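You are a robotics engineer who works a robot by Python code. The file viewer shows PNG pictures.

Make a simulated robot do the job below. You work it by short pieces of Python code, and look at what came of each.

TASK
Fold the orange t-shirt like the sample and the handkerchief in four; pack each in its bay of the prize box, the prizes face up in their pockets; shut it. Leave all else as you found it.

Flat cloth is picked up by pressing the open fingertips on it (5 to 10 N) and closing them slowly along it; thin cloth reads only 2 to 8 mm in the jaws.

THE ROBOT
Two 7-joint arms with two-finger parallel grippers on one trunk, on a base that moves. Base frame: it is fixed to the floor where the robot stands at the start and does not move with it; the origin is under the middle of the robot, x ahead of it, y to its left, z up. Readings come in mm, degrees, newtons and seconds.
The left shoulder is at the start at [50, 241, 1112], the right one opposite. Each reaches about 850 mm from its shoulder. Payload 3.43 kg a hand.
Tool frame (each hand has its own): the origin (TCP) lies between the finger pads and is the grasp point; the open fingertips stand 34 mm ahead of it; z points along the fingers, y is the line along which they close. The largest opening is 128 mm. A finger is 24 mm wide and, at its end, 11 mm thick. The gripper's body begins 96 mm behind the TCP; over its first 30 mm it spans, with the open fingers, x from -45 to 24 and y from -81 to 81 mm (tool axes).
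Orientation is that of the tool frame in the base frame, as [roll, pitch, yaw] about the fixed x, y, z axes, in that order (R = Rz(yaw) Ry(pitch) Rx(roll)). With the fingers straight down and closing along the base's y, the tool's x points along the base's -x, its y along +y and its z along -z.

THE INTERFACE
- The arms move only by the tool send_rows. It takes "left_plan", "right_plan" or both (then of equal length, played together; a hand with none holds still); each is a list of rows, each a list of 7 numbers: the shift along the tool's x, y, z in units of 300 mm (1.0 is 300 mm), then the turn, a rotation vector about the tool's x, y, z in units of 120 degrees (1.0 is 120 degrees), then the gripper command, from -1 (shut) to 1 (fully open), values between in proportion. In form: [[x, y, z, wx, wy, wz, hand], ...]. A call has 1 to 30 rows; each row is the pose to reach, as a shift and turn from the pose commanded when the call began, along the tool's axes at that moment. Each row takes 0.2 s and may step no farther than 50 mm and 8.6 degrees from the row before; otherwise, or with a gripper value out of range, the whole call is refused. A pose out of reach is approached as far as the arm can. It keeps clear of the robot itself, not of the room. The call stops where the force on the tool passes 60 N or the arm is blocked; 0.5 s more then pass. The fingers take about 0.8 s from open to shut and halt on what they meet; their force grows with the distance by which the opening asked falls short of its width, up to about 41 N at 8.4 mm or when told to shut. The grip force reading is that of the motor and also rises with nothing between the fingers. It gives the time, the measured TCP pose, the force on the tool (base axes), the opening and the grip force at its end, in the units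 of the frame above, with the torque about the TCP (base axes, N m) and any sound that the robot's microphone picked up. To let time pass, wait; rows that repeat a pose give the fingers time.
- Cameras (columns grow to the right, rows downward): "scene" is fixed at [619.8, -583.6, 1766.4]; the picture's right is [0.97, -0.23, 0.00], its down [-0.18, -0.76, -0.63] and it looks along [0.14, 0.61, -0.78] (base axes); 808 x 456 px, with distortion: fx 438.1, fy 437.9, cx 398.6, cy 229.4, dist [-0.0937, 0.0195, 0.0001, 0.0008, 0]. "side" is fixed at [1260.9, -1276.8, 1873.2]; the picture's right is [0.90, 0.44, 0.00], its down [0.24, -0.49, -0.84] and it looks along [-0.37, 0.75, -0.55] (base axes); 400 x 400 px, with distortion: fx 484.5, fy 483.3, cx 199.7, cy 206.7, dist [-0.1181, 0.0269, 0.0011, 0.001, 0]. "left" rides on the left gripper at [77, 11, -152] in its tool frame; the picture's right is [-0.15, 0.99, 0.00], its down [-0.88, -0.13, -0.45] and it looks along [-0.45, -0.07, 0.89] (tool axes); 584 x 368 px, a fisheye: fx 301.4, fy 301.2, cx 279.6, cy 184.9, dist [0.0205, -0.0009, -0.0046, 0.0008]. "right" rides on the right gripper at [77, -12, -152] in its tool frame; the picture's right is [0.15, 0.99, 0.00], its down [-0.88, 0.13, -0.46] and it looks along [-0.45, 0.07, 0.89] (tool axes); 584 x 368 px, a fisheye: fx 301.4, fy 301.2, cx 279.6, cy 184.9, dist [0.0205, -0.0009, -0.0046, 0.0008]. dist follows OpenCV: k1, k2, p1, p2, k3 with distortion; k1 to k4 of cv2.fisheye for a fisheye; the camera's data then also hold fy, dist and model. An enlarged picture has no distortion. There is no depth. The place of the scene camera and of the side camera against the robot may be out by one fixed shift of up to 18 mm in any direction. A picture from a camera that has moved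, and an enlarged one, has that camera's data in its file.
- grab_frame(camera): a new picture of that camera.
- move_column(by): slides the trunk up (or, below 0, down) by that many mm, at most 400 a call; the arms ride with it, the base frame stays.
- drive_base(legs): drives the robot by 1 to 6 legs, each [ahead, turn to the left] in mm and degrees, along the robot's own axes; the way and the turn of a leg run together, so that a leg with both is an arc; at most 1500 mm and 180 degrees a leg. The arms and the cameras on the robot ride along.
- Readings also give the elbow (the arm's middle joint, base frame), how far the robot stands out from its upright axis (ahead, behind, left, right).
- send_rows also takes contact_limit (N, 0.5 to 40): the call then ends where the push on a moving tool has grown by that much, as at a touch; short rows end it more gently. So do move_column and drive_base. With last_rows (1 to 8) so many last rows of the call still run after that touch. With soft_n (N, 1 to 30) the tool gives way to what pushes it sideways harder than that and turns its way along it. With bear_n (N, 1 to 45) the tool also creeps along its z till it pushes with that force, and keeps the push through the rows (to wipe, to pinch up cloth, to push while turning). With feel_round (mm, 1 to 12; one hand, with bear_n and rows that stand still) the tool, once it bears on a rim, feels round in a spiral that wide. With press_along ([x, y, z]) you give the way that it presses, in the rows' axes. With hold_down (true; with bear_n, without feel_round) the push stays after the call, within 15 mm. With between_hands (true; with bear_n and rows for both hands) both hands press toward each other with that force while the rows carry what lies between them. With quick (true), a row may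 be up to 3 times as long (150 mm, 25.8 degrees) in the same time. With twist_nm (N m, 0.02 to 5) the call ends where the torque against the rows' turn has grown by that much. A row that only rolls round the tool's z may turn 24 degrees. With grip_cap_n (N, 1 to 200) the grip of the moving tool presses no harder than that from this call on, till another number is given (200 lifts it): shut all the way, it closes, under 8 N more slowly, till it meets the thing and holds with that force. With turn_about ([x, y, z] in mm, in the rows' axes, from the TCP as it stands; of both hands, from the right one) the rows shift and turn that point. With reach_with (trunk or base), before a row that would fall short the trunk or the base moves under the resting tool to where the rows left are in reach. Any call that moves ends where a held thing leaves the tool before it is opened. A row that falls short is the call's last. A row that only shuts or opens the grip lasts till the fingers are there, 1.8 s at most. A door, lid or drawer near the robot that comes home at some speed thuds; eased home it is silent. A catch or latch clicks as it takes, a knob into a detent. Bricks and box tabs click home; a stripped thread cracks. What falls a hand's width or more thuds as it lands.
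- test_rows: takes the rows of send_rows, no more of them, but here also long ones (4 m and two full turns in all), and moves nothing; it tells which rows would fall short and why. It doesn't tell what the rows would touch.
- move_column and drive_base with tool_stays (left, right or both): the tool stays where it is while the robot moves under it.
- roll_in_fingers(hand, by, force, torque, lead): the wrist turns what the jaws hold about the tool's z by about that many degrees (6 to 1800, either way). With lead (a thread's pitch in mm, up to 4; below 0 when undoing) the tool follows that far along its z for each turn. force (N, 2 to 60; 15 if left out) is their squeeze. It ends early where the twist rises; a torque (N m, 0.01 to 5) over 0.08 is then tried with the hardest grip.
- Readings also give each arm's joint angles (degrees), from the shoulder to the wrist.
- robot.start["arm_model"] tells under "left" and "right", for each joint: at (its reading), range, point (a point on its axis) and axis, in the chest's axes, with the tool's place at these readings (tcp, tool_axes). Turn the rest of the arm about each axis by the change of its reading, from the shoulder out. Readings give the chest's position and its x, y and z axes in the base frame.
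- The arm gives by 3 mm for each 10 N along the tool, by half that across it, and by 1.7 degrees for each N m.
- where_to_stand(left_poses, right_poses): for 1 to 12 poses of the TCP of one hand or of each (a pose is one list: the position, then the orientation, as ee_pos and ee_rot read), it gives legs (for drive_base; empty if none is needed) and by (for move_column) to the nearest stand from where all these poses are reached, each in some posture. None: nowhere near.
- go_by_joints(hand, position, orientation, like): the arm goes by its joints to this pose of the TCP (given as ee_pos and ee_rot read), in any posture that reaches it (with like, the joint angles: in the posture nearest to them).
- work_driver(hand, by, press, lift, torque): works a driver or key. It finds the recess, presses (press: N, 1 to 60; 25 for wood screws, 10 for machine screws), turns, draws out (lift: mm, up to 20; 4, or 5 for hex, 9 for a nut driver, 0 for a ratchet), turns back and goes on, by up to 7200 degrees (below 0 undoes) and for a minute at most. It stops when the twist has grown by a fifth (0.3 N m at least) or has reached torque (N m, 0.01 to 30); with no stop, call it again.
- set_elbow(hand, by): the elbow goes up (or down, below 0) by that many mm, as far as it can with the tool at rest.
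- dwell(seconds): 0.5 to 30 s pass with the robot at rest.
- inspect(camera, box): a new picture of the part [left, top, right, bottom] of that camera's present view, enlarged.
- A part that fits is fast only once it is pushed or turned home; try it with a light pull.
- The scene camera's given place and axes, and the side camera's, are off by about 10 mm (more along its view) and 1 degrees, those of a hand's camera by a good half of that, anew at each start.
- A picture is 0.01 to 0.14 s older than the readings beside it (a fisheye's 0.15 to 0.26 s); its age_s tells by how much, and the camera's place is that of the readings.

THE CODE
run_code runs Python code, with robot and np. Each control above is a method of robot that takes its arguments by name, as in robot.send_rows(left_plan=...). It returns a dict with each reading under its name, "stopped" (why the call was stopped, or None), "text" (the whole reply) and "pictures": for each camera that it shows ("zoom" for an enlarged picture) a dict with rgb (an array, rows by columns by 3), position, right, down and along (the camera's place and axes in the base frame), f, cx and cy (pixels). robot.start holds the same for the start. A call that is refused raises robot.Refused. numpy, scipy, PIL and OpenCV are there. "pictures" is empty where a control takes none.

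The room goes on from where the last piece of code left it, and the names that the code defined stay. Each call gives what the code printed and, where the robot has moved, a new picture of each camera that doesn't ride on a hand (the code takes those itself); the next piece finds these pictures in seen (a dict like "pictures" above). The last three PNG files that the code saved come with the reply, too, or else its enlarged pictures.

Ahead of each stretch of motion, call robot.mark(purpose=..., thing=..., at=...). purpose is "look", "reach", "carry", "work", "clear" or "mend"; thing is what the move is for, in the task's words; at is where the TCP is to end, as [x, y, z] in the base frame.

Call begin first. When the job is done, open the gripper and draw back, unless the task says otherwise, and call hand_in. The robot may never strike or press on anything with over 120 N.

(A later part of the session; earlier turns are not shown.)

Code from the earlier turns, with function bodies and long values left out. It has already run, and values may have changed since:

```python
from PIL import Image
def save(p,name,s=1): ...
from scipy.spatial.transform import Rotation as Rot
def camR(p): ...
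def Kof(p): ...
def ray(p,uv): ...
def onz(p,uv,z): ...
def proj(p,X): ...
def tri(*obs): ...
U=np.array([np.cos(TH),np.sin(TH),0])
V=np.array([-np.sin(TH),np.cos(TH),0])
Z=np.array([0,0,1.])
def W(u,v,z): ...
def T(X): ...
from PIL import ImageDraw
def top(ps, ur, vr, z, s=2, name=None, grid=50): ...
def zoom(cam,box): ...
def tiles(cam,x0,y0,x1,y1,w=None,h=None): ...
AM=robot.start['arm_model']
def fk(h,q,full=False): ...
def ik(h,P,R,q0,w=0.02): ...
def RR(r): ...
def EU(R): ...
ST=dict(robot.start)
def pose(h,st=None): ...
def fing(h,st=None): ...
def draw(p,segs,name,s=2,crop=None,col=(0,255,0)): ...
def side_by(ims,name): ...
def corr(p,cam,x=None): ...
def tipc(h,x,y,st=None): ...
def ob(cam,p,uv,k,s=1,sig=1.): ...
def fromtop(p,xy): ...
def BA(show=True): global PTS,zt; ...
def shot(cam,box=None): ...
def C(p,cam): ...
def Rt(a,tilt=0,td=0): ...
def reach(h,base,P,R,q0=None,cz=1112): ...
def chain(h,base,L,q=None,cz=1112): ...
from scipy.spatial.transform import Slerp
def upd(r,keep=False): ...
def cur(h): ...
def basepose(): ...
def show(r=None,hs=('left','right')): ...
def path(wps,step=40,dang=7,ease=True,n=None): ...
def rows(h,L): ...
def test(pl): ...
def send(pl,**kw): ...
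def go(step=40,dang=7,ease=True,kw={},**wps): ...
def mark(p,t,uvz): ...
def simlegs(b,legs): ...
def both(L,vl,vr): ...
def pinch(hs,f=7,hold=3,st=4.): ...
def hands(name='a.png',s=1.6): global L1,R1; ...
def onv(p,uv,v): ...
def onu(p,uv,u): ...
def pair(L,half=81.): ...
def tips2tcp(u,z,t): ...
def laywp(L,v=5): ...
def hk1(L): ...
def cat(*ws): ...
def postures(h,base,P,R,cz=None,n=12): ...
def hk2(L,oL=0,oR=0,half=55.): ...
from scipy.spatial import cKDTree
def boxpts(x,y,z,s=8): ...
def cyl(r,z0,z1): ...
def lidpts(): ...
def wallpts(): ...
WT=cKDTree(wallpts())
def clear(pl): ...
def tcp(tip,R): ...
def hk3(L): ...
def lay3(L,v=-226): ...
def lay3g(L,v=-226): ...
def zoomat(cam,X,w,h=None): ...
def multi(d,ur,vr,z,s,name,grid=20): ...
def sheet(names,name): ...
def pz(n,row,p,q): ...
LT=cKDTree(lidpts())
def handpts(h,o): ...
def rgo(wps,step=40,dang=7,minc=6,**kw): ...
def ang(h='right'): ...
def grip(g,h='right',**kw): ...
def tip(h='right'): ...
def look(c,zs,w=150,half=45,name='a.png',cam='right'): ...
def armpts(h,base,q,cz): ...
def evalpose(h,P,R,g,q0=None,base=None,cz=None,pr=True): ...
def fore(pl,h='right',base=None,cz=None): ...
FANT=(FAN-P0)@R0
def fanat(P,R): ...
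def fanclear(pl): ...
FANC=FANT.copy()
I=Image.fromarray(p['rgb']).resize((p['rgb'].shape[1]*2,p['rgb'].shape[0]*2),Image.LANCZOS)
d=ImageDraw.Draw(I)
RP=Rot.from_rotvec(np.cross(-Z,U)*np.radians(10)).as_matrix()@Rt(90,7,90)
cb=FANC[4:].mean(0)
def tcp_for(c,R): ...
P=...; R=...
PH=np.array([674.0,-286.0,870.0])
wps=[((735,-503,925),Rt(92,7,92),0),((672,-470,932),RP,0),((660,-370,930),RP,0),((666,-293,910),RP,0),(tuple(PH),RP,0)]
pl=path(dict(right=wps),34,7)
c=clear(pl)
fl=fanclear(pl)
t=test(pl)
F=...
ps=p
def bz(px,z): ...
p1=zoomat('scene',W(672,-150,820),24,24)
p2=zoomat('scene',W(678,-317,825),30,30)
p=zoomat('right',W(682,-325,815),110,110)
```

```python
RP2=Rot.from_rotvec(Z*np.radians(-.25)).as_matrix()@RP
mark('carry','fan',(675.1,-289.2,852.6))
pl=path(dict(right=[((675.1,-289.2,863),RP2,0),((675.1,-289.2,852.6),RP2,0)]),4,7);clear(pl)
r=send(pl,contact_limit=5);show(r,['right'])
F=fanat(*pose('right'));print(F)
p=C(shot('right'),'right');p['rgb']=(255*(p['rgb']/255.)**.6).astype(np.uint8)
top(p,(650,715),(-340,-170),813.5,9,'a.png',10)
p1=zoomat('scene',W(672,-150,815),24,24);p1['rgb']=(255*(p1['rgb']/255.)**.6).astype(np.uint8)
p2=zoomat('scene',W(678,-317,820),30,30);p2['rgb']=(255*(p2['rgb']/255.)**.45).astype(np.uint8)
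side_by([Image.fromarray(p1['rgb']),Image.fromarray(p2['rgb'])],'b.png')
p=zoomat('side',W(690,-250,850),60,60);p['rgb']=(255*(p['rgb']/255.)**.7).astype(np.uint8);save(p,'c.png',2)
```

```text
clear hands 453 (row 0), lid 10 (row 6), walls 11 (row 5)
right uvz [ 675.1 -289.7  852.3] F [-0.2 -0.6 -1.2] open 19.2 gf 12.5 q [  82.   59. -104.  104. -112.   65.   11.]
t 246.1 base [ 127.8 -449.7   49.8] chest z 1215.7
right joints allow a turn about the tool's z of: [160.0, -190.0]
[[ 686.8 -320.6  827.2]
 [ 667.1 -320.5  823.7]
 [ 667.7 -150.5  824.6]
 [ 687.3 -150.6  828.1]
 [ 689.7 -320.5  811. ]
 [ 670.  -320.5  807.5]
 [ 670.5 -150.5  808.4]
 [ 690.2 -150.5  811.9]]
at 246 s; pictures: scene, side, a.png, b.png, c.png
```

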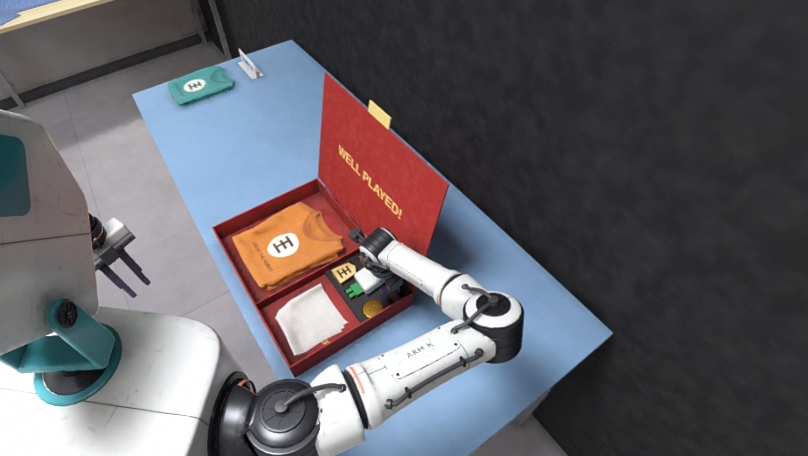

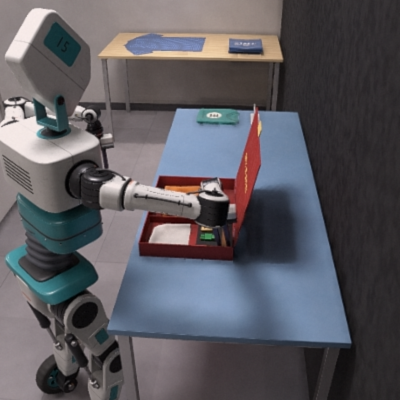

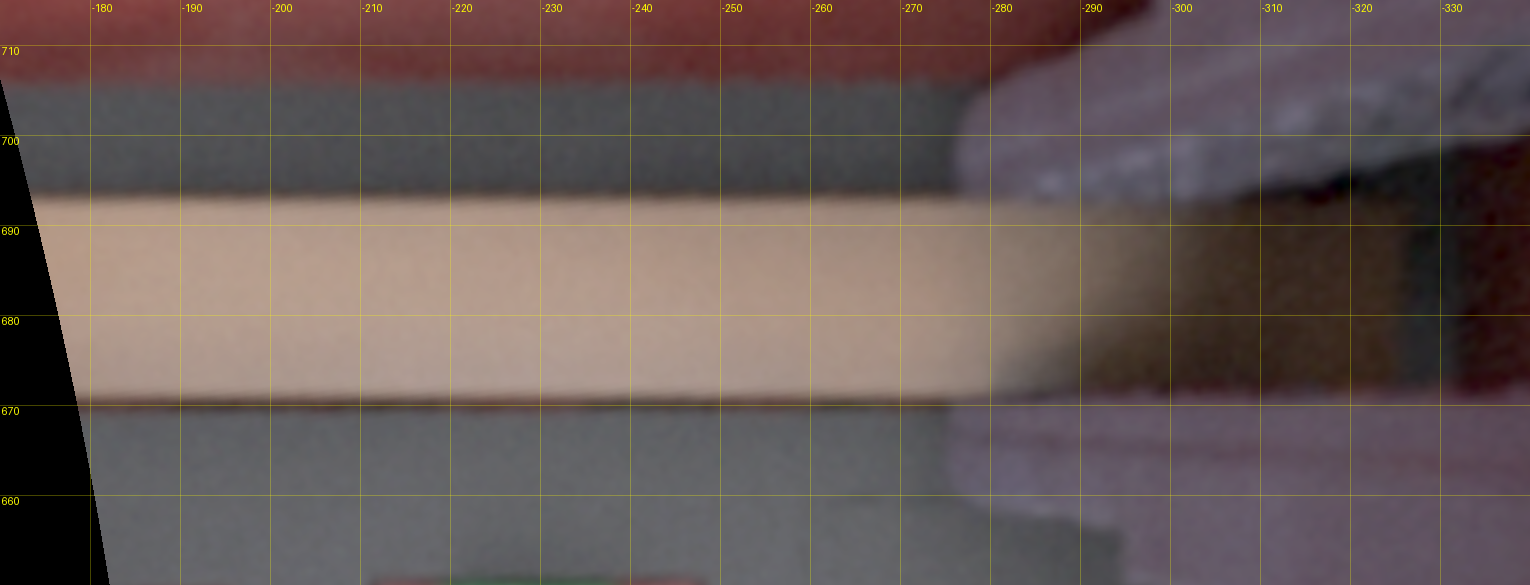

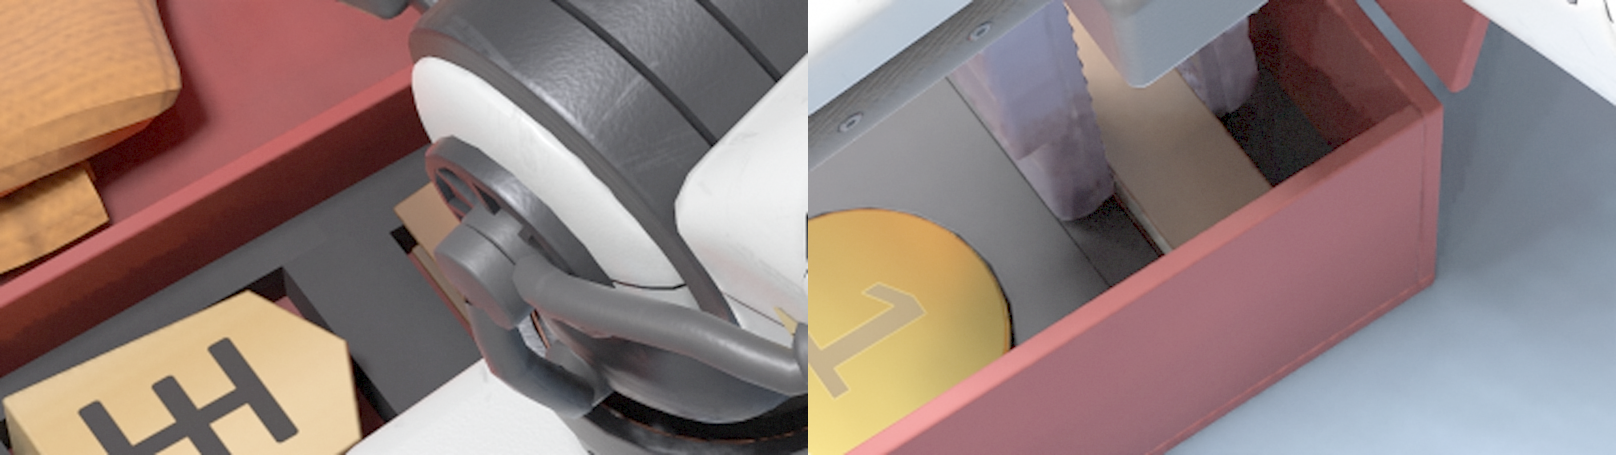

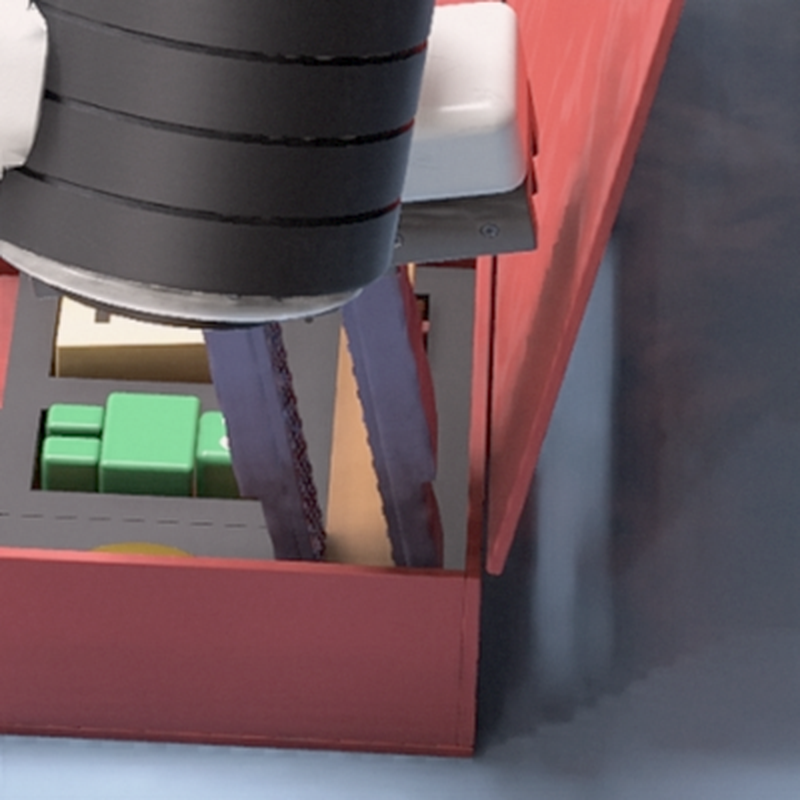

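```python
mark('clear','fan',(675.1,-289.2,852.6))
grip(25.5)
p=C(shot('right'),'right');p['rgb']=(255*(p['rgb']/255.)**.6).astype(np.uint8)
top(p,(650,715),(-340,-170),820,9,'a.png',10)
p1=zoomat('scene',W(672,-150,815),24,24);p1['rgb']=(255*(p1['rgb']/255.)**.6).astype(np.uint8)
p2=zoomat('scene',W(678,-317,820),30,30);p2['rgb']=(255*(p2['rgb']/255.)**.45).astype(np.uint8)
side_by([Image.fromarray(p1['rgb']),Image.fromarray(p2['rgb'])],'b.png')
```

```text
right uvz [ 675.  -289.5  852.7] F [-0.9 -0.9  1.3] open 25.4 gf 0.1 q [  82.   59. -104.  104. -112.   65.   11.]
t 246.8 base [ 127.8 -449.7   49.8] chest z 1215.7
right joints allow a turn about the tool's z of: [160.0, -190.0]
at 247 s; pictures: scene, side, a.png, b.png
```

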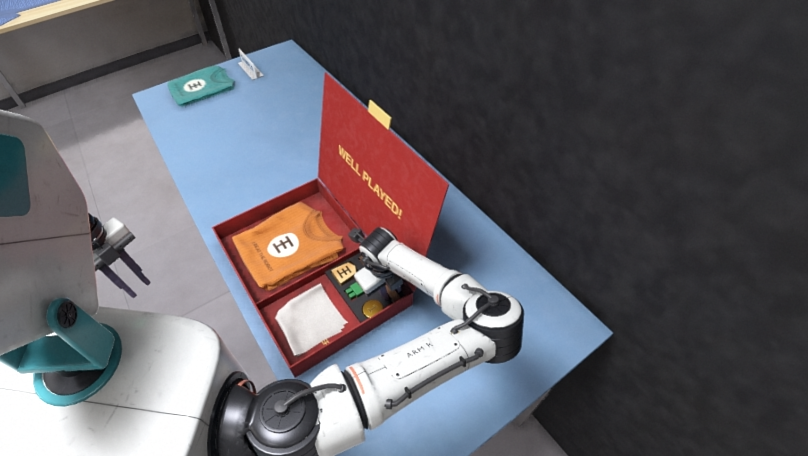

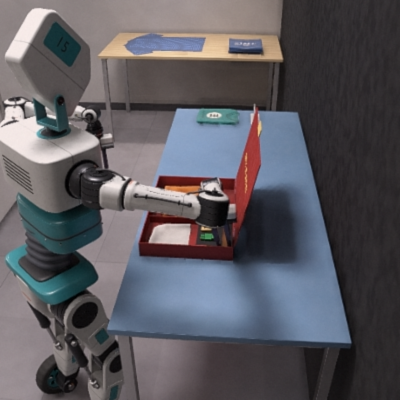

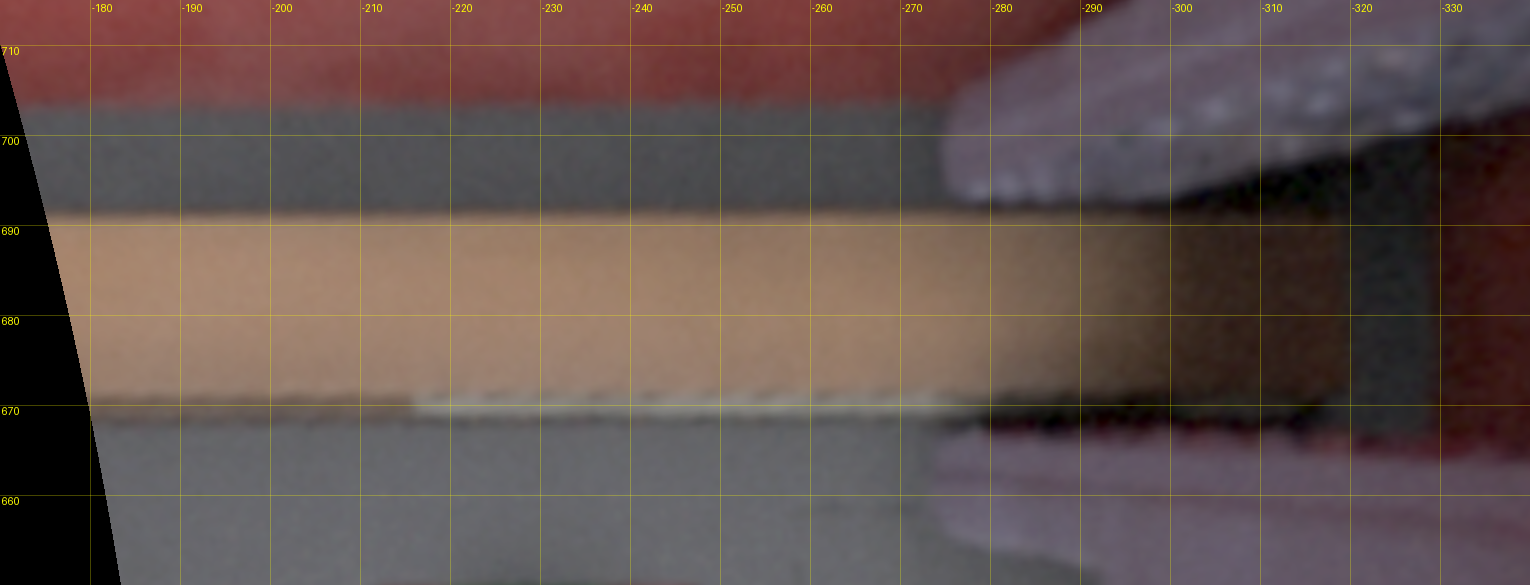

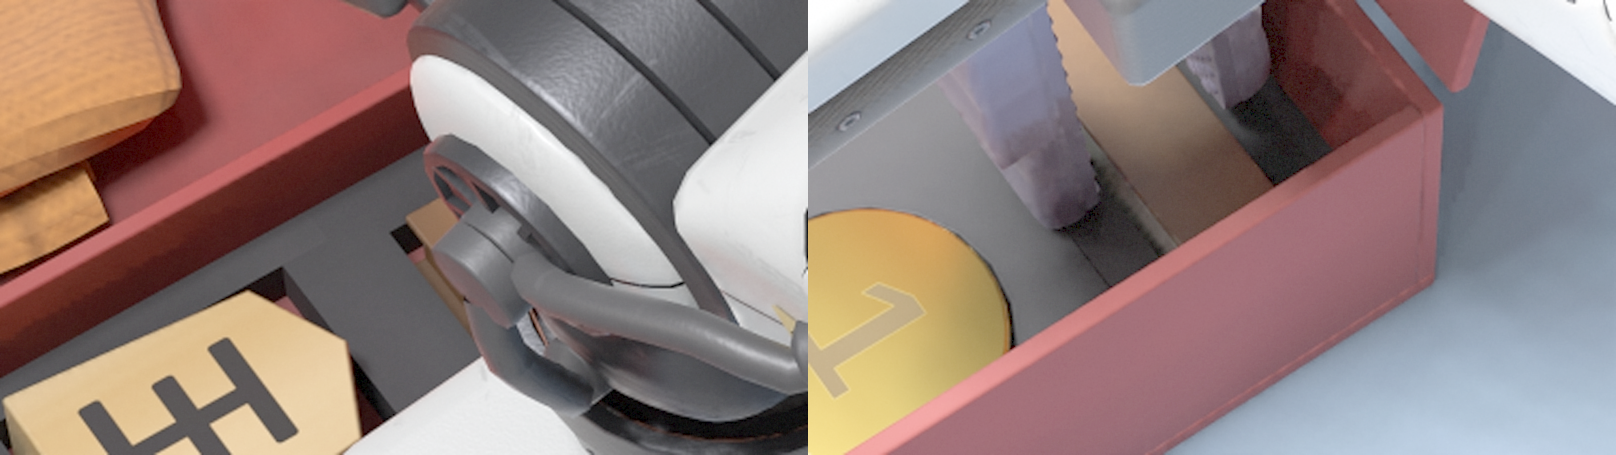

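```python
HU,HZ=711.0,859.5
def lidframe(th):
    t=np.radians(th);r=-np.cos(t)*U+np.sin(t)*Z;n=np.sin(t)*U+np.cos(t)*Z;return r,n
def tabpose(th,beta,delta=0,rt=347,vt=-95,off=1.5):
    """tip centre at radius rt; fingers beta from radially inward toward +v; hand's plane at lid angle th+delta"""
    r,n=lidframe(th);r2,n2=lidframe(th+delta);b=np.radians(beta)
    z=-r2*np.cos(b)+V*np.sin(b);x=r2*np.sin(b)+V*np.cos(b);y=np.cross(z,x);R=np.c_[x,y,z]
    tp=W(HU,vt,HZ)+r*rt+n*off
    return tp-34*z,R
print(AM['right']['range'])
cz=ST['chest position'][2]
for beta in (45,60,75):
  for d0,d1 in ((0,0),(-20,20)):
    q=np.array(ST['right_joint angles'],float);print('beta',beta,d0,d1)
    for th in (102,85,65,45,25,10,0):
        P,R=tabpose(th,beta,d1+(d0-d1)*th/102)
        q,e,d,el=reach('right',basepose(),P,R,q,cz);print('  ',th,T(P),'wrist',np.round(T(P-236*R[:,2])),'err %.0f dist %.0f'%(e,d),np.round(q),np.round(el))
```

```text
[[-66.0, 170.0], [-23.0, 147.0], [-147.0, 147.0], [2.0, 144.0], [-164.0, 164.0], [-115.0, 115.0], [-172.0, 172.0]]
beta 45 0 0
   102 [ 789.6 -119.  1222.1] wrist [ 824. -286. 1385.] err 0 dist 582 [100.  39. -69.  43. -71.  81. -27.] [ 642. -493. 1267.]
   85 [ 680.2 -119.  1229.3] wrist [ 666. -286. 1396.] err 0 dist 463 [100.  50. -71.  89. -88.  72.  -1.] [ 652. -554. 1259.]
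   65 [ 555.6 -119.  1196.4] wrist [ 485. -286. 1348.] err 0 dist 341 [ 101.   45.  -76.  120. -115.   79.   26.] [ 648. -525. 1265.]
   45 [ 449.7 -119.  1122.9] wrist [ 332. -286. 1241.] err 0 dist 283 [  99.   22.  -92.  132. -141.  101.   47.] [ 606. -407. 1261.]
   25 [ 375.4 -119.  1017.7] wrist [ 224. -286. 1088.] err 0 dist 331 [ 103.  -14. -123.  122. -143.  112.   73.] [ 462. -285. 1273.]
   10 [ 345.9 -119.   925.4] wrist [ 182. -286.  954.] err 46 dist 405 [  85.  -20. -137.  105. -158.  112.   63.] [ 437. -273. 1177.]
   0 [ 340. -119.  861.] wrist [ 173. -286.  861.] err 76 dist 438 [  76.  -20. -143.   96. -161.  112.   58.] [ 432. -281. 1133.]
beta 45 -20 20
   102 [ 781.3 -119.  1222.4] wrist [ 758. -286. 1388.] err 0 dist 529 [102.  47. -76.  68. -82.  69. -22.] [ 649. -539. 1267.]
   85 [ 674.7 -119.  1228.1] wrist [ 622. -286. 1387.] err 0 dist 431 [104.  51. -78.  98. -98.  69.   2.] [ 650. -562. 1272.]
   65 [ 553.5 -119.  1195.3] wrist [ 469. -286. 1339.] err 0 dist 331 [ 105.   44.  -81.  122. -119.   79.   28.] [ 645. -522. 1280.]
   45 [ 450.4 -119.  1123.6] wrist [ 337. -286. 1246.] err 0 dist 283 [ 101.   23.  -93.  132. -138.   98.   49.] [ 608. -413. 1272.]
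   25 [ 377.5 -119.  1021.4] wrist [ 241. -286. 1118.] err 0 dist 315 [  95.   -3. -113.  125. -151.  112.   65.] [ 518. -310. 1232.]
   10 [ 347.9 -119.   931.8] wrist [ 198. -286. 1005.] err 5 dist 379 [  89.  -20. -132.  111. -151.  112.   75.] [ 437. -271. 1195.]
   0 [ 341.4 -119.   869.2] wrist [ 185. -286.  926.] err 18 dist 426 [  75.  -20. -138.   99. -161.  112.   69.] [ 430. -282. 1128.]
beta 60 0 0
   102 [ 788.1 -124.4 1215.2] wrist [ 813. -329. 1331.] err 0 dist 538 [ 89.  52. -64.  64. -66.  63. -25.] [ 655. -560. 1221.]
   85 [ 680.8 -124.4 1222.2] wrist [ 670. -329. 1340.] err 0 dist 423 [ 90.  60. -66. 100. -90.  53.  -2.] [ 653. -605. 1222.]
   65 [ 558.5 -124.4 1190. ] wrist [ 509. -329. 1297.] err 0 dist 301 [  86.   55.  -68.  129. -128.   63.   25.] [ 655. -577. 1210.]
   45 [ 454.7 -124.4 1117.9] wrist [ 371. -329. 1201.] err 1 dist 242 [  95.   34.  -98.  141. -161.   87.   47.] [ 637. -464. 1236.]
   25 [ 381.7 -124.4 1014.7] wrist [ 275. -329. 1065.] err 0 dist 291 [ 106.  -12. -135.  131. -161.  108.   80.] [ 474. -294. 1287.]
   10 [ 352.8 -124.4  924.2] wrist [ 237. -329.  945.] err 42 dist 355 [  92.  -20. -142.  116. -161.  112.   70.] [ 440. -272. 1210.]
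   0 [ 347.  -124.4  861. ] wrist [ 229. -329.  861.] err 89 dist 389 [  84.  -20. -144.  109. -161.  112.   61.] [ 438. -275. 1170.]
beta 60 -20 20
   102 [ 782.2 -124.4 1215.4] wrist [ 766. -329. 1332.] err 0 dist 498 [ 92.  57. -71.  78. -77.  52. -27.] [ 654. -588. 1228.]
   85 [ 676.9 -124.4 1221.4] wrist [ 640. -329. 1333.] err 0 dist 398 [  93.   61.  -72.  106. -102.   51.   -0.] [ 651. -611. 1231.]
   65 [ 557.1 -124.4 1189.3] wrist [ 497. -329. 1291.] err 0 dist 293 [  89.   55.  -73.  130. -132.   64.   25.] [ 655. -575. 1220.]
   45 [ 455.2 -124.4 1118.4] wrist [ 375. -329. 1205.] err 1 dist 242 [  88.   35.  -91.  141. -161.   87.   42.] [ 640. -471. 1205.]
   25 [ 383.3 -124.4 1017.3] wrist [ 287. -329. 1085.] err 0 dist 278 [ 109.   -7. -133.  134. -161.  101.   86.] [ 494. -309. 1302.]
   10 [ 354.3 -124.4  928.7] wrist [ 248. -329.  981.] err 15 dist 343 [  94.  -20. -142.  119. -161.  108.   84.] [ 440. -272. 1220.]
   0 [ 348.  -124.4  866.8] wrist [ 237. -329.  907.] err 52 dist 378 [  86.  -20. -144.  111. -161.  107.   78.] [ 439. -274. 1178.]
beta 75 0 0
   102 [ 786.4 -127.8 1207.2] wrist [ 799. -356. 1267.] err 0 dist 504 [ 74.  59. -55.  76. -60.  45. -31.] [ 651. -601. 1177.]
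   85 [ 681.5 -127.8 1214.1] wrist [ 676. -356. 1275.] err 0 dist 398 [ 73.  66. -57. 106. -90.  33.  -7.] [ 644. -641. 1184.]
   65 [ 562.  -127.8 1182.6] wrist [ 536. -356. 1238.] err 0 dist 286 [  59.   60.  -50.  132. -140.   45.   19.] [ 641. -620. 1141.]
   45 [ 460.5 -127.8 1112.1] wrist [ 417. -356. 1155.] err 21 dist 242 [  -0.  -20.   -9.  141. -161.   72.  -76.] [ 275. -484.  925.]
   25 [ 389.2 -127.8 1011.2] wrist [ 334. -356. 1037.] err 7 dist 278 [ -32.  -20.  -25.  133. -161.   33. -113.] [ 169. -598.  961.]
   10 [ 360.9 -127.8  922.8] wrist [ 301. -356.  933.] err 0 dist 355 [ -31.   -8.  -29.  116. -161.    5. -120.] [ 214. -643.  944.]
   0 [ 355.2 -127.8  861. ] wrist [ 294. -356.  861.] err 0 dist 416 [ -26.   -1.  -32.  102. -161.  -11. -123.] [ 254. -646.  929.]
beta 75 -20 20
   102 [ 783.4 -127.8 1207.3] wrist [ 775. -356. 1268.] err 0 dist 483 [ 75.  62. -59.  83. -67.  37. -40.] [ 649. -616. 1184.]
   85 [ 679.5 -127.8 1213.7] wrist [ 660. -356. 1272.] err 0 dist 384 [  72.   67.  -58.  110. -102.   32.   -9.] [ 644. -643. 1184.]
   65 [ 561.2 -127.8 1182.2] wrist [ 530. -356. 1235.] err 0 dist 282 [  60.   60.  -51.  133. -143.   46.   17.] [ 641. -619. 1141.]
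   45 [ 460.7 -127.8 1112.4] wrist [ 419. -356. 1157.] err 20 dist 242 [   2.  -13.  -11.  141. -161.   72.  -66.] [ 309. -495.  916.]
   25 [ 390.  -127.8 1012.6] wrist [ 340. -356. 1048.] err 11 dist 272 [ -30.  -20.  -23.  135. -161.   38. -101.] [ 174. -593.  957.]
   10 [ 361.6 -127.8  925.1] wrist [ 307. -356.  952.] err 0 dist 340 [ -32.  -11.  -27.  120. -161.   14. -107.] [ 197. -636.  951.]
   0 [ 355.7 -127.8  864. ] wrist [ 298. -356.  885.] err 0 dist 395 [ -28.   -4.  -29.  107. -161.   -1. -107.] [ 235. -645.  935.]
at 247 s; pictures: none, as the robot has not moved
```

```python
def tobase(base,P,R):
    b0=basepose();B0=Rot.from_euler('z',b0[2],degrees=True).as_matrix();B1=Rot.from_euler('z',base[2],degrees=True).as_matrix()
    M=B0@B1.T;return M@(P-W(base[0],base[1],0))+W(b0[0],b0[1],0),M@R
def vtest(h,base,L):
    pl=[(*tobase(base,P,R),20) for P,R in L]
    r=robot.test_rows(**{h+'_plan':rows(h,pl)});return r
ths=(102,92,82,72,62,52,42,32,22,12,0)
for back in (60,100):
  b=simlegs(basepose(),[(-back,0)])
  for beta in (45,60):
    for d0,d1 in ((-20,20),(-35,35)):
        L=[(W(640,-300,950),Rt(90,20,90)),(W(650,-250,1100),Rt(90,45,90))]+[tabpose(th,beta,d1+(d0-d1)*th/102) for th in ths]
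        r=vtest('right',b,L);print(back,beta,d0,d1,r['text'][:420]);print()
print(r.keys())
```

```text
60 45 -20 20 right hand would fall short: row 13 (row 13: the arm would meet the robot's body; short by 8.0 mm and 1.0 degrees; the last pose is in reach with the trunk moved by -50.0 mm; with reach_with the robot looks for a place from which the rows are in reach)

60 45 -35 35 every row is in reach

60 60 -20 20 right hand would fall short: row 13 (row 13: the arm would meet the robot's body; short by 75.0 mm and 8.0 degrees; another posture of the arm reaches the last pose; with reach_with the robot looks for a place from which the rows are in reach)

60 60 -35 35 right hand would fall short: row 13 (row 13: joint 3, 5 at its end (1 is at the shoulder); short by 56.0 mm and 3.0 degrees; another posture of the arm reaches the last pose; with reach_with the robot looks for a place from which the rows are in reach)

100 45 -20 20 right hand would fall short: row 3 (row 3: the arm is stretched; short by 14.0 mm and 0.0 degrees; another posture of the arm reaches the last pose; with reach_with the robot looks for a place from which the rows are in reach)

100 45 -35 35 every row is in reach

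100 60 -20 20 right hand would fall short: row 12, 13 (row 12: joint 3, 5 at its end (1 is at the shoulder); short by 11.0 mm and 1.0 degrees; another posture of the arm reaches the last pose; with reach_with the robot looks for a place from which the rows are in reach)

100 60 -35 35 right hand would fall short: row 13 (row 13: joint 3, 5 at its end (1 is at the shoulder); short by 75.0 mm and 4.0 degrees; another posture of the arm reaches the last pose; with reach_with the robot looks for a place from which the rows are in reach)

dict_keys(['stopped', 'text', 'right hand would fall short', 'pictures'])
at 247 s; pictures: scene, side
```

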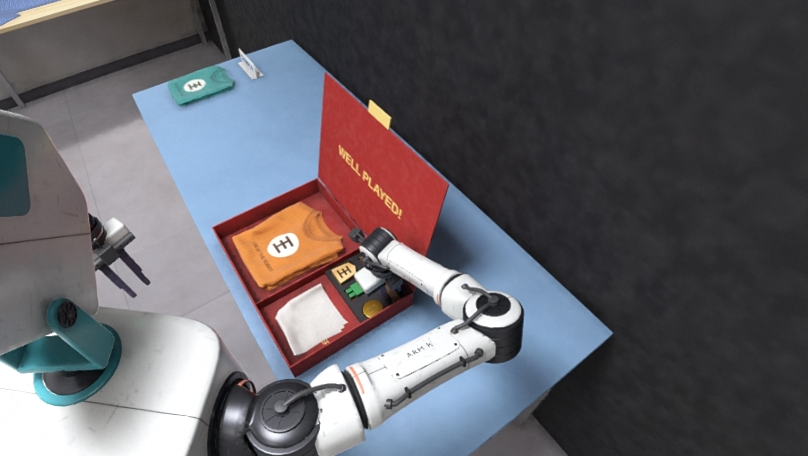

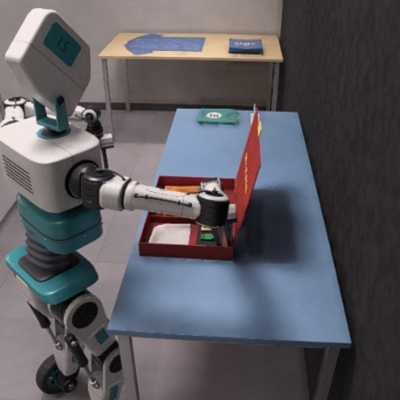

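```python
def short(r):
    t=r['text'];return 'OK' if 'every row' in t else t.replace('right hand would fall short: ','').split('; the last')[0].split('; another')[0].split('; with reach')[0][:130]
for back in (0,70,100,130):
  b=simlegs(basepose(),[(-back,0)])
  for beta in (35,45):
    for d0,d1 in ((-25,25),(-30,35)):
        L=[(W(640,-300,950),Rt(90,20,90)),(W(650,-250,1100),Rt(90,45,90))]+[tabpose(th,beta,d1+(d0-d1)*th/102) for th in ths]
        P,R=L[-1];L+=[(P-15*Z,R),(P-15*Z-35*U,R),(P-45*U-40*V+60*Z,R)]
        r=vtest('right',b,L);print(back,beta,d0,d1,short(r))
```

```text
0 35 -25 25 row 12, 13, 14, 15, 16 (row 12: the arm would meet the robot's body; short by 8.0 mm and 1.0 degrees; no clear posture reaches the
0 35 -30 35 row 13, 15, 16 (row 13: the arm would meet the robot's body; short by 25.0 mm and 1.0 degrees; no clear posture reaches the last p
0 45 -25 25 row 13, 14, 15, 16 (row 13: the arm would meet the robot's body; short by 48.0 mm and 4.0 degrees; no clear posture reaches the la
0 45 -30 35 row 15, 16 (row 15: the arm would meet the robot's body; short by 23.0 mm and 0.0 degrees; no clear posture reaches the last pose 
70 35 -25 25 row 13, 15, 16 (row 13: the arm would meet the robot's body; short by 19.0 mm and 2.0 degrees
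70 35 -30 35 row 15 (row 15: the arm would meet the robot's body; short by 23.0 mm and 0.0 degrees
70 45 -25 25 row 15 (row 15: the arm would meet the robot's body; short by 23.0 mm and 0.0 degrees
70 45 -30 35 OK
100 35 -25 25 row 3, 15 (row 3: the arm is stretched; short by 26.0 mm and 2.0 degrees
100 35 -30 35 row 3 (row 3: the arm is stretched; short by 11.0 mm and 1.0 degrees
100 45 -25 25 row 15 (row 15: the arm would meet the robot's body; short by 15.0 mm and 0.0 degrees
100 45 -30 35 OK
130 35 -25 25 row 3, 4, 13, 15 (row 3: the arm is stretched; short by 57.0 mm and 4.0 degrees
130 35 -30 35 row 3, 4 (row 3: the arm is stretched; short by 44.0 mm and 4.0 degrees
130 45 -25 25 row 3, 15 (row 3: the arm is stretched; short by 33.0 mm and 2.0 degrees
130 45 -30 35 row 3 (row 3: the arm is stretched; short by 18.0 mm and 1.0 degrees
at 247 s; pictures: scene, side
```

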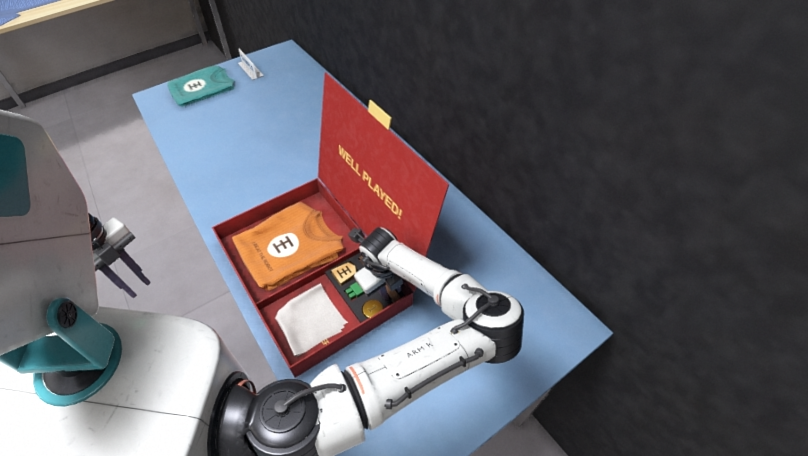

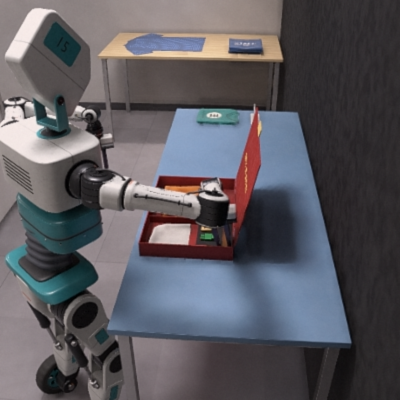

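```python
OG=30.
def dl(th): return 35+(-30-35)*min(max(th,0),102)/102
def cage(th,back=0,rc=340,vt=-92,nc=1.5,beta=45,RT=358,dn=0):
    d=dl(th);s=np.radians(abs(d));sg=np.sign(d) if d else 1
    rho=rc-OG/2*np.sin(s)
    # free band for the tab's mid plane, relative to the corners' midpoint
    lo=-OG/2*np.cos(s)+(RT-rc)*np.tan(s);hi=OG/2*np.cos(s);c=nc-sg*(lo+hi)/2+dn
    r,n=lidframe(th);r2,n2=lidframe(th+d);b=np.radians(beta)
    z=-r2*np.cos(b)+V*np.sin(b);x=r2*np.sin(b)+V*np.cos(b);R=np.c_[x,np.cross(z,x),z]
    tp=W(HU,vt,HZ)+r*rho+n*c+r2*12*np.sin(b)
    return tp-(34+back)*z,R
def lidpts(th,tab=True):
    r,n=lidframe(th);o=W(HU,0,HZ)
    A=[o+r*a+V*b+n*c for a in np.arange(0,331.1,3) for b in np.arange(-336,142.1,3) for c in (1,4)]
    B=[o+r*a+V*b+n*1.5 for a in np.arange(330,358.1,1) for b in np.arange(-137,-56.9,2)]
    return np.array(A+B)
LT0=LT;LT=cKDTree(np.vstack([LT0.data,lidpts(102)]))
for th in (102,80,55,30,10,0):
    P,R=cage(th);X=handpts('right',OG);K=cKDTree(lidpts(th)).query(X@R.T+P)[0];print(th,T(P),'tip',T(P+34*R[:,2]),'lid %.1f'%K.min(),X[K.argmin()],'walls %.1f'%WT.query(X@R.T+P)[0].min())
PG,RG=cage(102,back=55);print(T(PG))
Rm=Slerp([0,1],Rot.from_matrix([RP2,RG]))
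wps=[((669,-292,885),RP2,25.5),((660,-280,960),Rm(.15).as_matrix(),28),((672,-235,1100),Rm(.55).as_matrix(),OG),((712,-190,1230),Rm(.92).as_matrix(),OG),(tuple(T(PG)),RG,OG)]
pl=path(dict(right=wps),42,7);c=clear(pl);fa=fore(pl);t=test(pl)
print([round(LT.query(handpts('right',g)@R.T+P)[0].min()) for P,R,g in pl['right']])
print(ST['stands out'])
```

```text
102 [ 776.6 -116.  1214.3] tip [ 784.1  -92.  1191.4] lid 6.8 [-2.4 15.   9.7] walls 319.6
80 [ 642.4 -116.  1220.2] tip [ 653.   -92.  1198.6] lid 11.5 [-13.  15.   0.] walls 327.8
55 [ 498.5 -116.  1165.5] tip [ 512.4  -92.  1145.8] lid 15.0 [ 2.4 15.  24.3] walls 286.3
30 [ 396.9 -116.  1049.9] tip [ 413.7  -92.  1032.6] lid 9.7 [-12.  15.  34.] walls 149.3
10 [ 357.2 -116.   934.2] tip [376.  -92.  919.2] lid 6.1 [-12.  15.  34.] walls 36.7
0 [ 353.  -116.   873.4] tip [372.7 -92.  859.6] lid 4.0 [-12.  15.  34.] walls 7.9
[ 764.6 -154.9 1251.3]
clear hands 450 (row 2), lid 11 (row 0), walls 5 (row 0)
ik err 0, forearm-lid 80 (row 0) [108.  55. -80.  83. -88.  68. -17.]
14 rows: every row is in reach
[11, 14, 27, 36, 42, 46, 49, 51, 52, 49, 42, 34, 19, 16]
[520.0, 280.0, 580.0, 560.0]
at 247 s; pictures: scene, side
```

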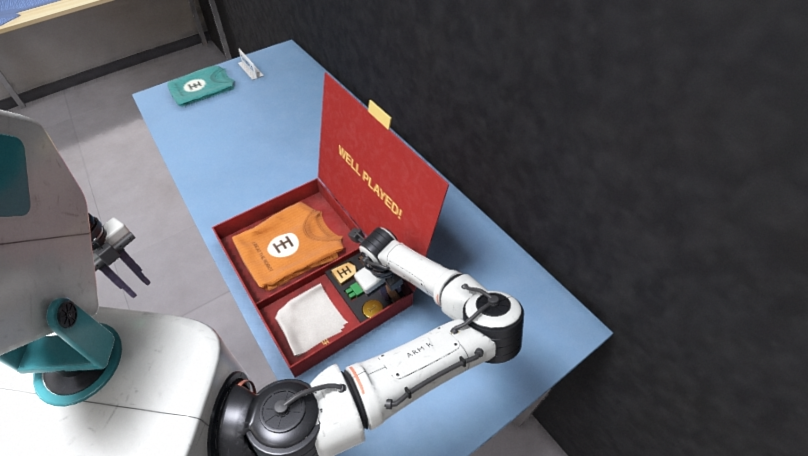

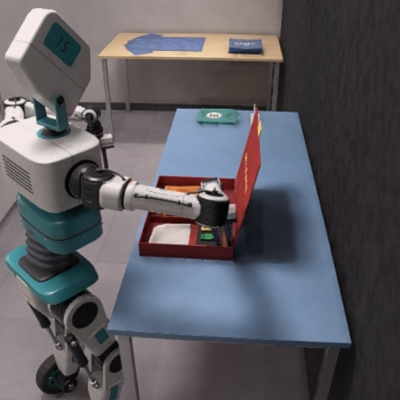

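```python
PG,RG=cage(102,back=62)
wps=[((673.3,-290,866),RP2,25.5),((667,-291,895),RP2,25.5),((660,-278,970),Rm(.17).as_matrix(),28),((672,-235,1100),Rm(.55).as_matrix(),OG),((710,-195,1232),Rm(.92).as_matrix(),OG),(tuple(T(PG)),RG,OG)]
pl=path(dict(right=wps),40,7);c=clear(pl);t=test(pl)
if c[1]>8 and c[2]>2 and 'every row' in t['text']:
    mark('reach','lid of the prize box',T(PG))
    r=send(pl);show(r,['right'])
    p=zoomat('scene',W(545,-100,820),260,260);save(p,'a.png',2)
    p=zoomat('side',W(545,-100,830),130,130);save(p,'b.png',2)
    p=shot('right');save(p,'c.png',2)
```

```text
clear hands 450 (row 2), lid 10 (row 0), walls 4 (row 0)
14 rows: every row is in reach
right uvz [ 762.7 -159.5 1255.4] F [-0.   2.9 -1.2] open 28.3 gf 0.2 q [109.  55. -81.  83. -88.  68. -18.]
t 250.1 base [ 127.8 -449.7   49.8] chest z 1215.7
right joints allow a turn about the tool's z of: [190.0, -150.0]
at 250 s; pictures: scene, side, a.png, b.png, c.png
```

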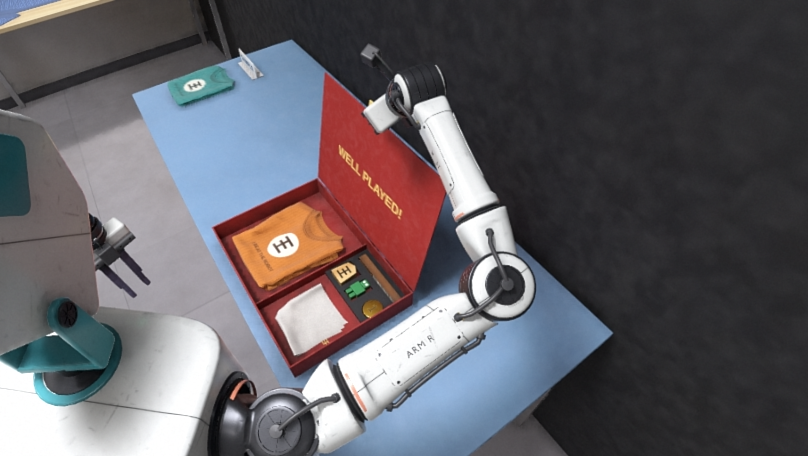

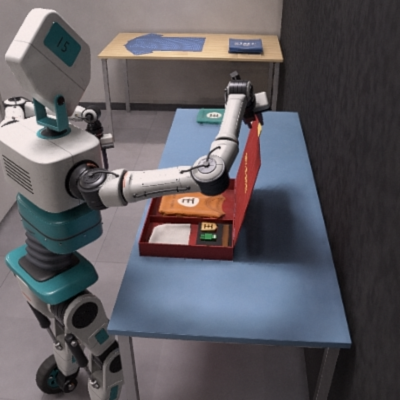

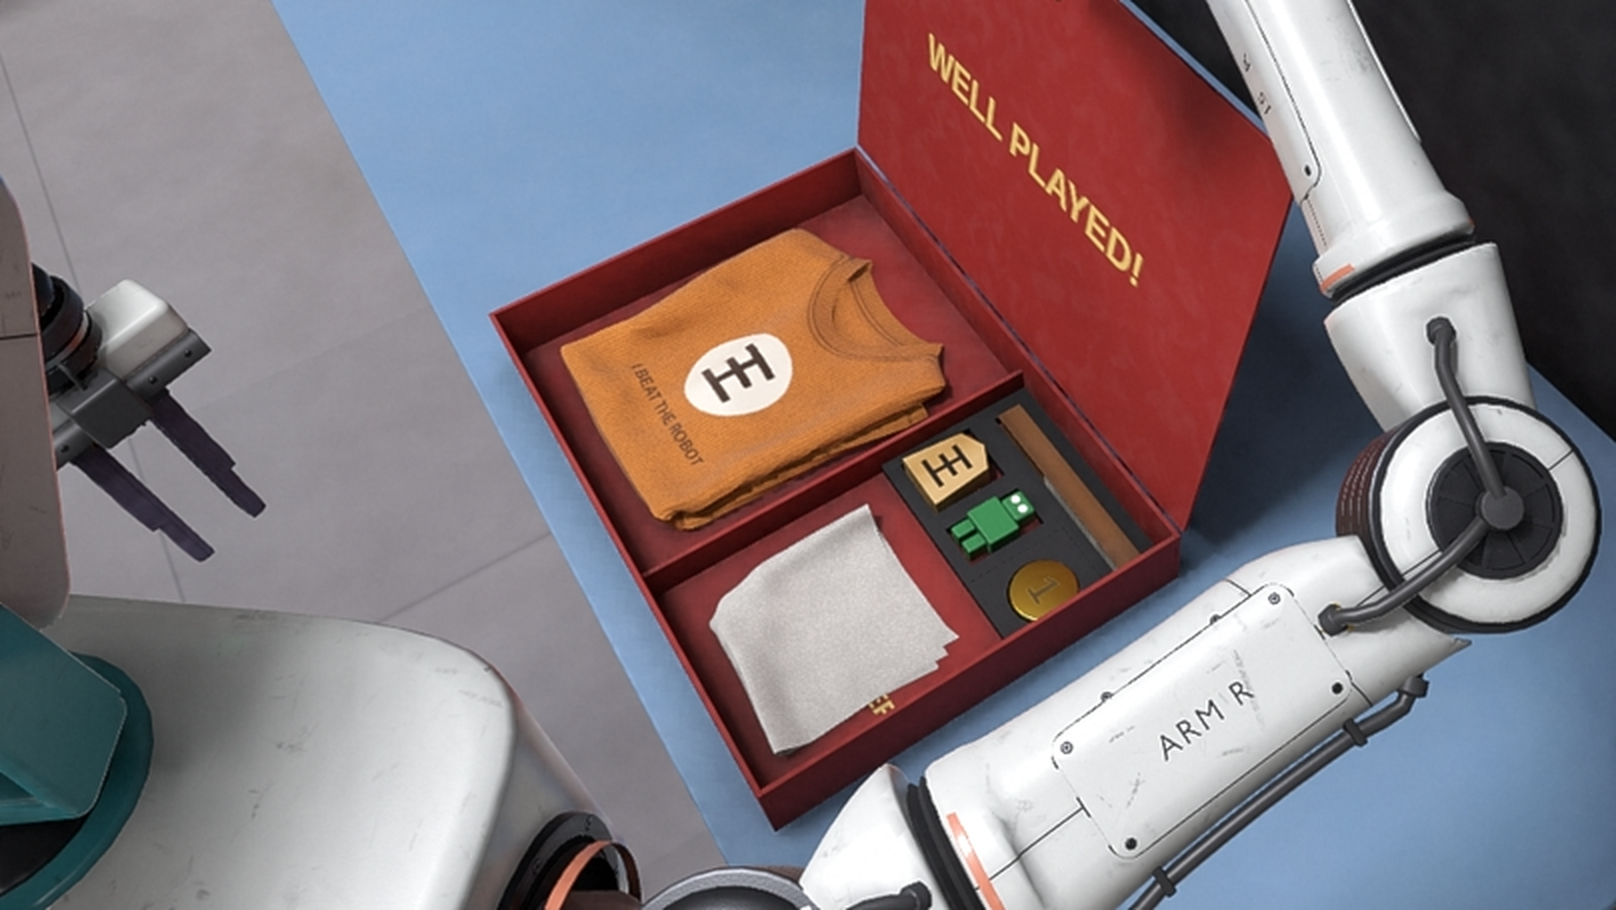

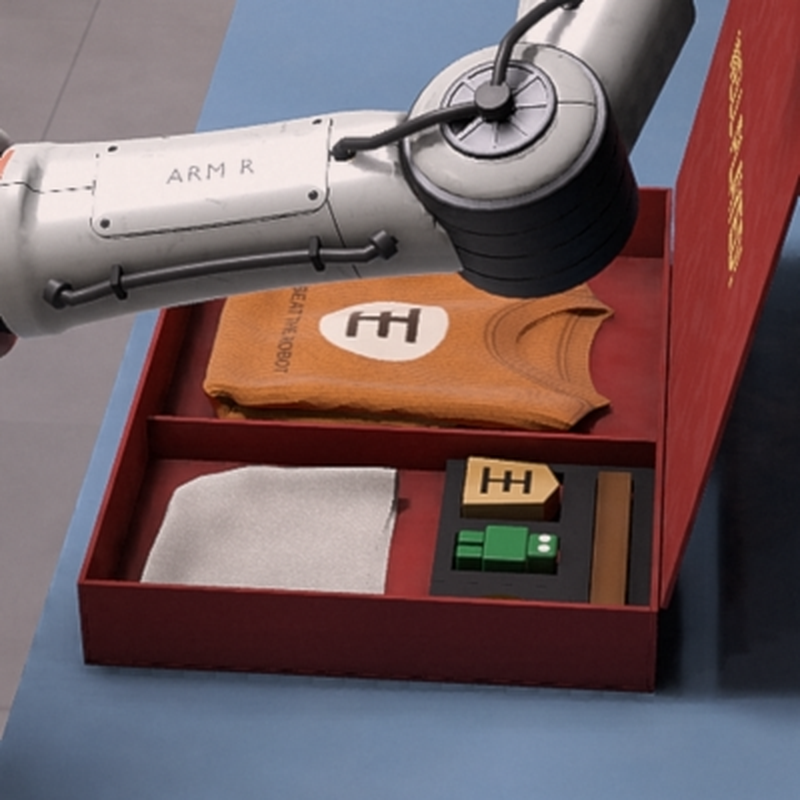

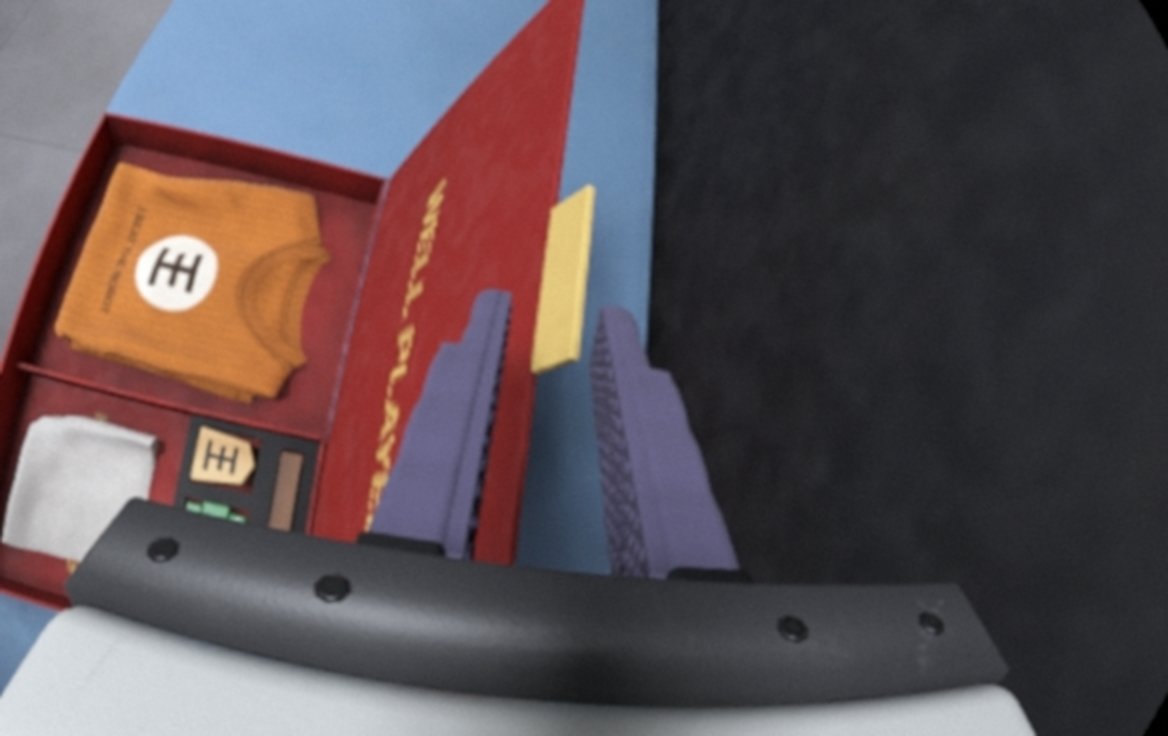

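```python
p=zoomat('scene',W(545,-232,815),135,135);save(p,'a.png',2)
p=zoomat('right',W(783,-97,1195),130,130)
r_,n_=lidframe(102);o=W(HU,0,HZ)
cs=[o+r_*a+V*b+n_*1.5 for a,b in ((331,-57),(358,-57),(358,-137),(331,-137))]
draw(p,[(cs[i],cs[(i+1)%4]) for i in range(4)],'b.png',2)
p=zoomat('right',W(540,-100,820),230,230);p['rgb']=(255*(p['rgb']/255.)**.9).astype(np.uint8)
top(p,(370,720),(-345,150),820,2.6,'c.png',50)
```

```text
at 250 s; pictures: a.png, b.png, c.png
```

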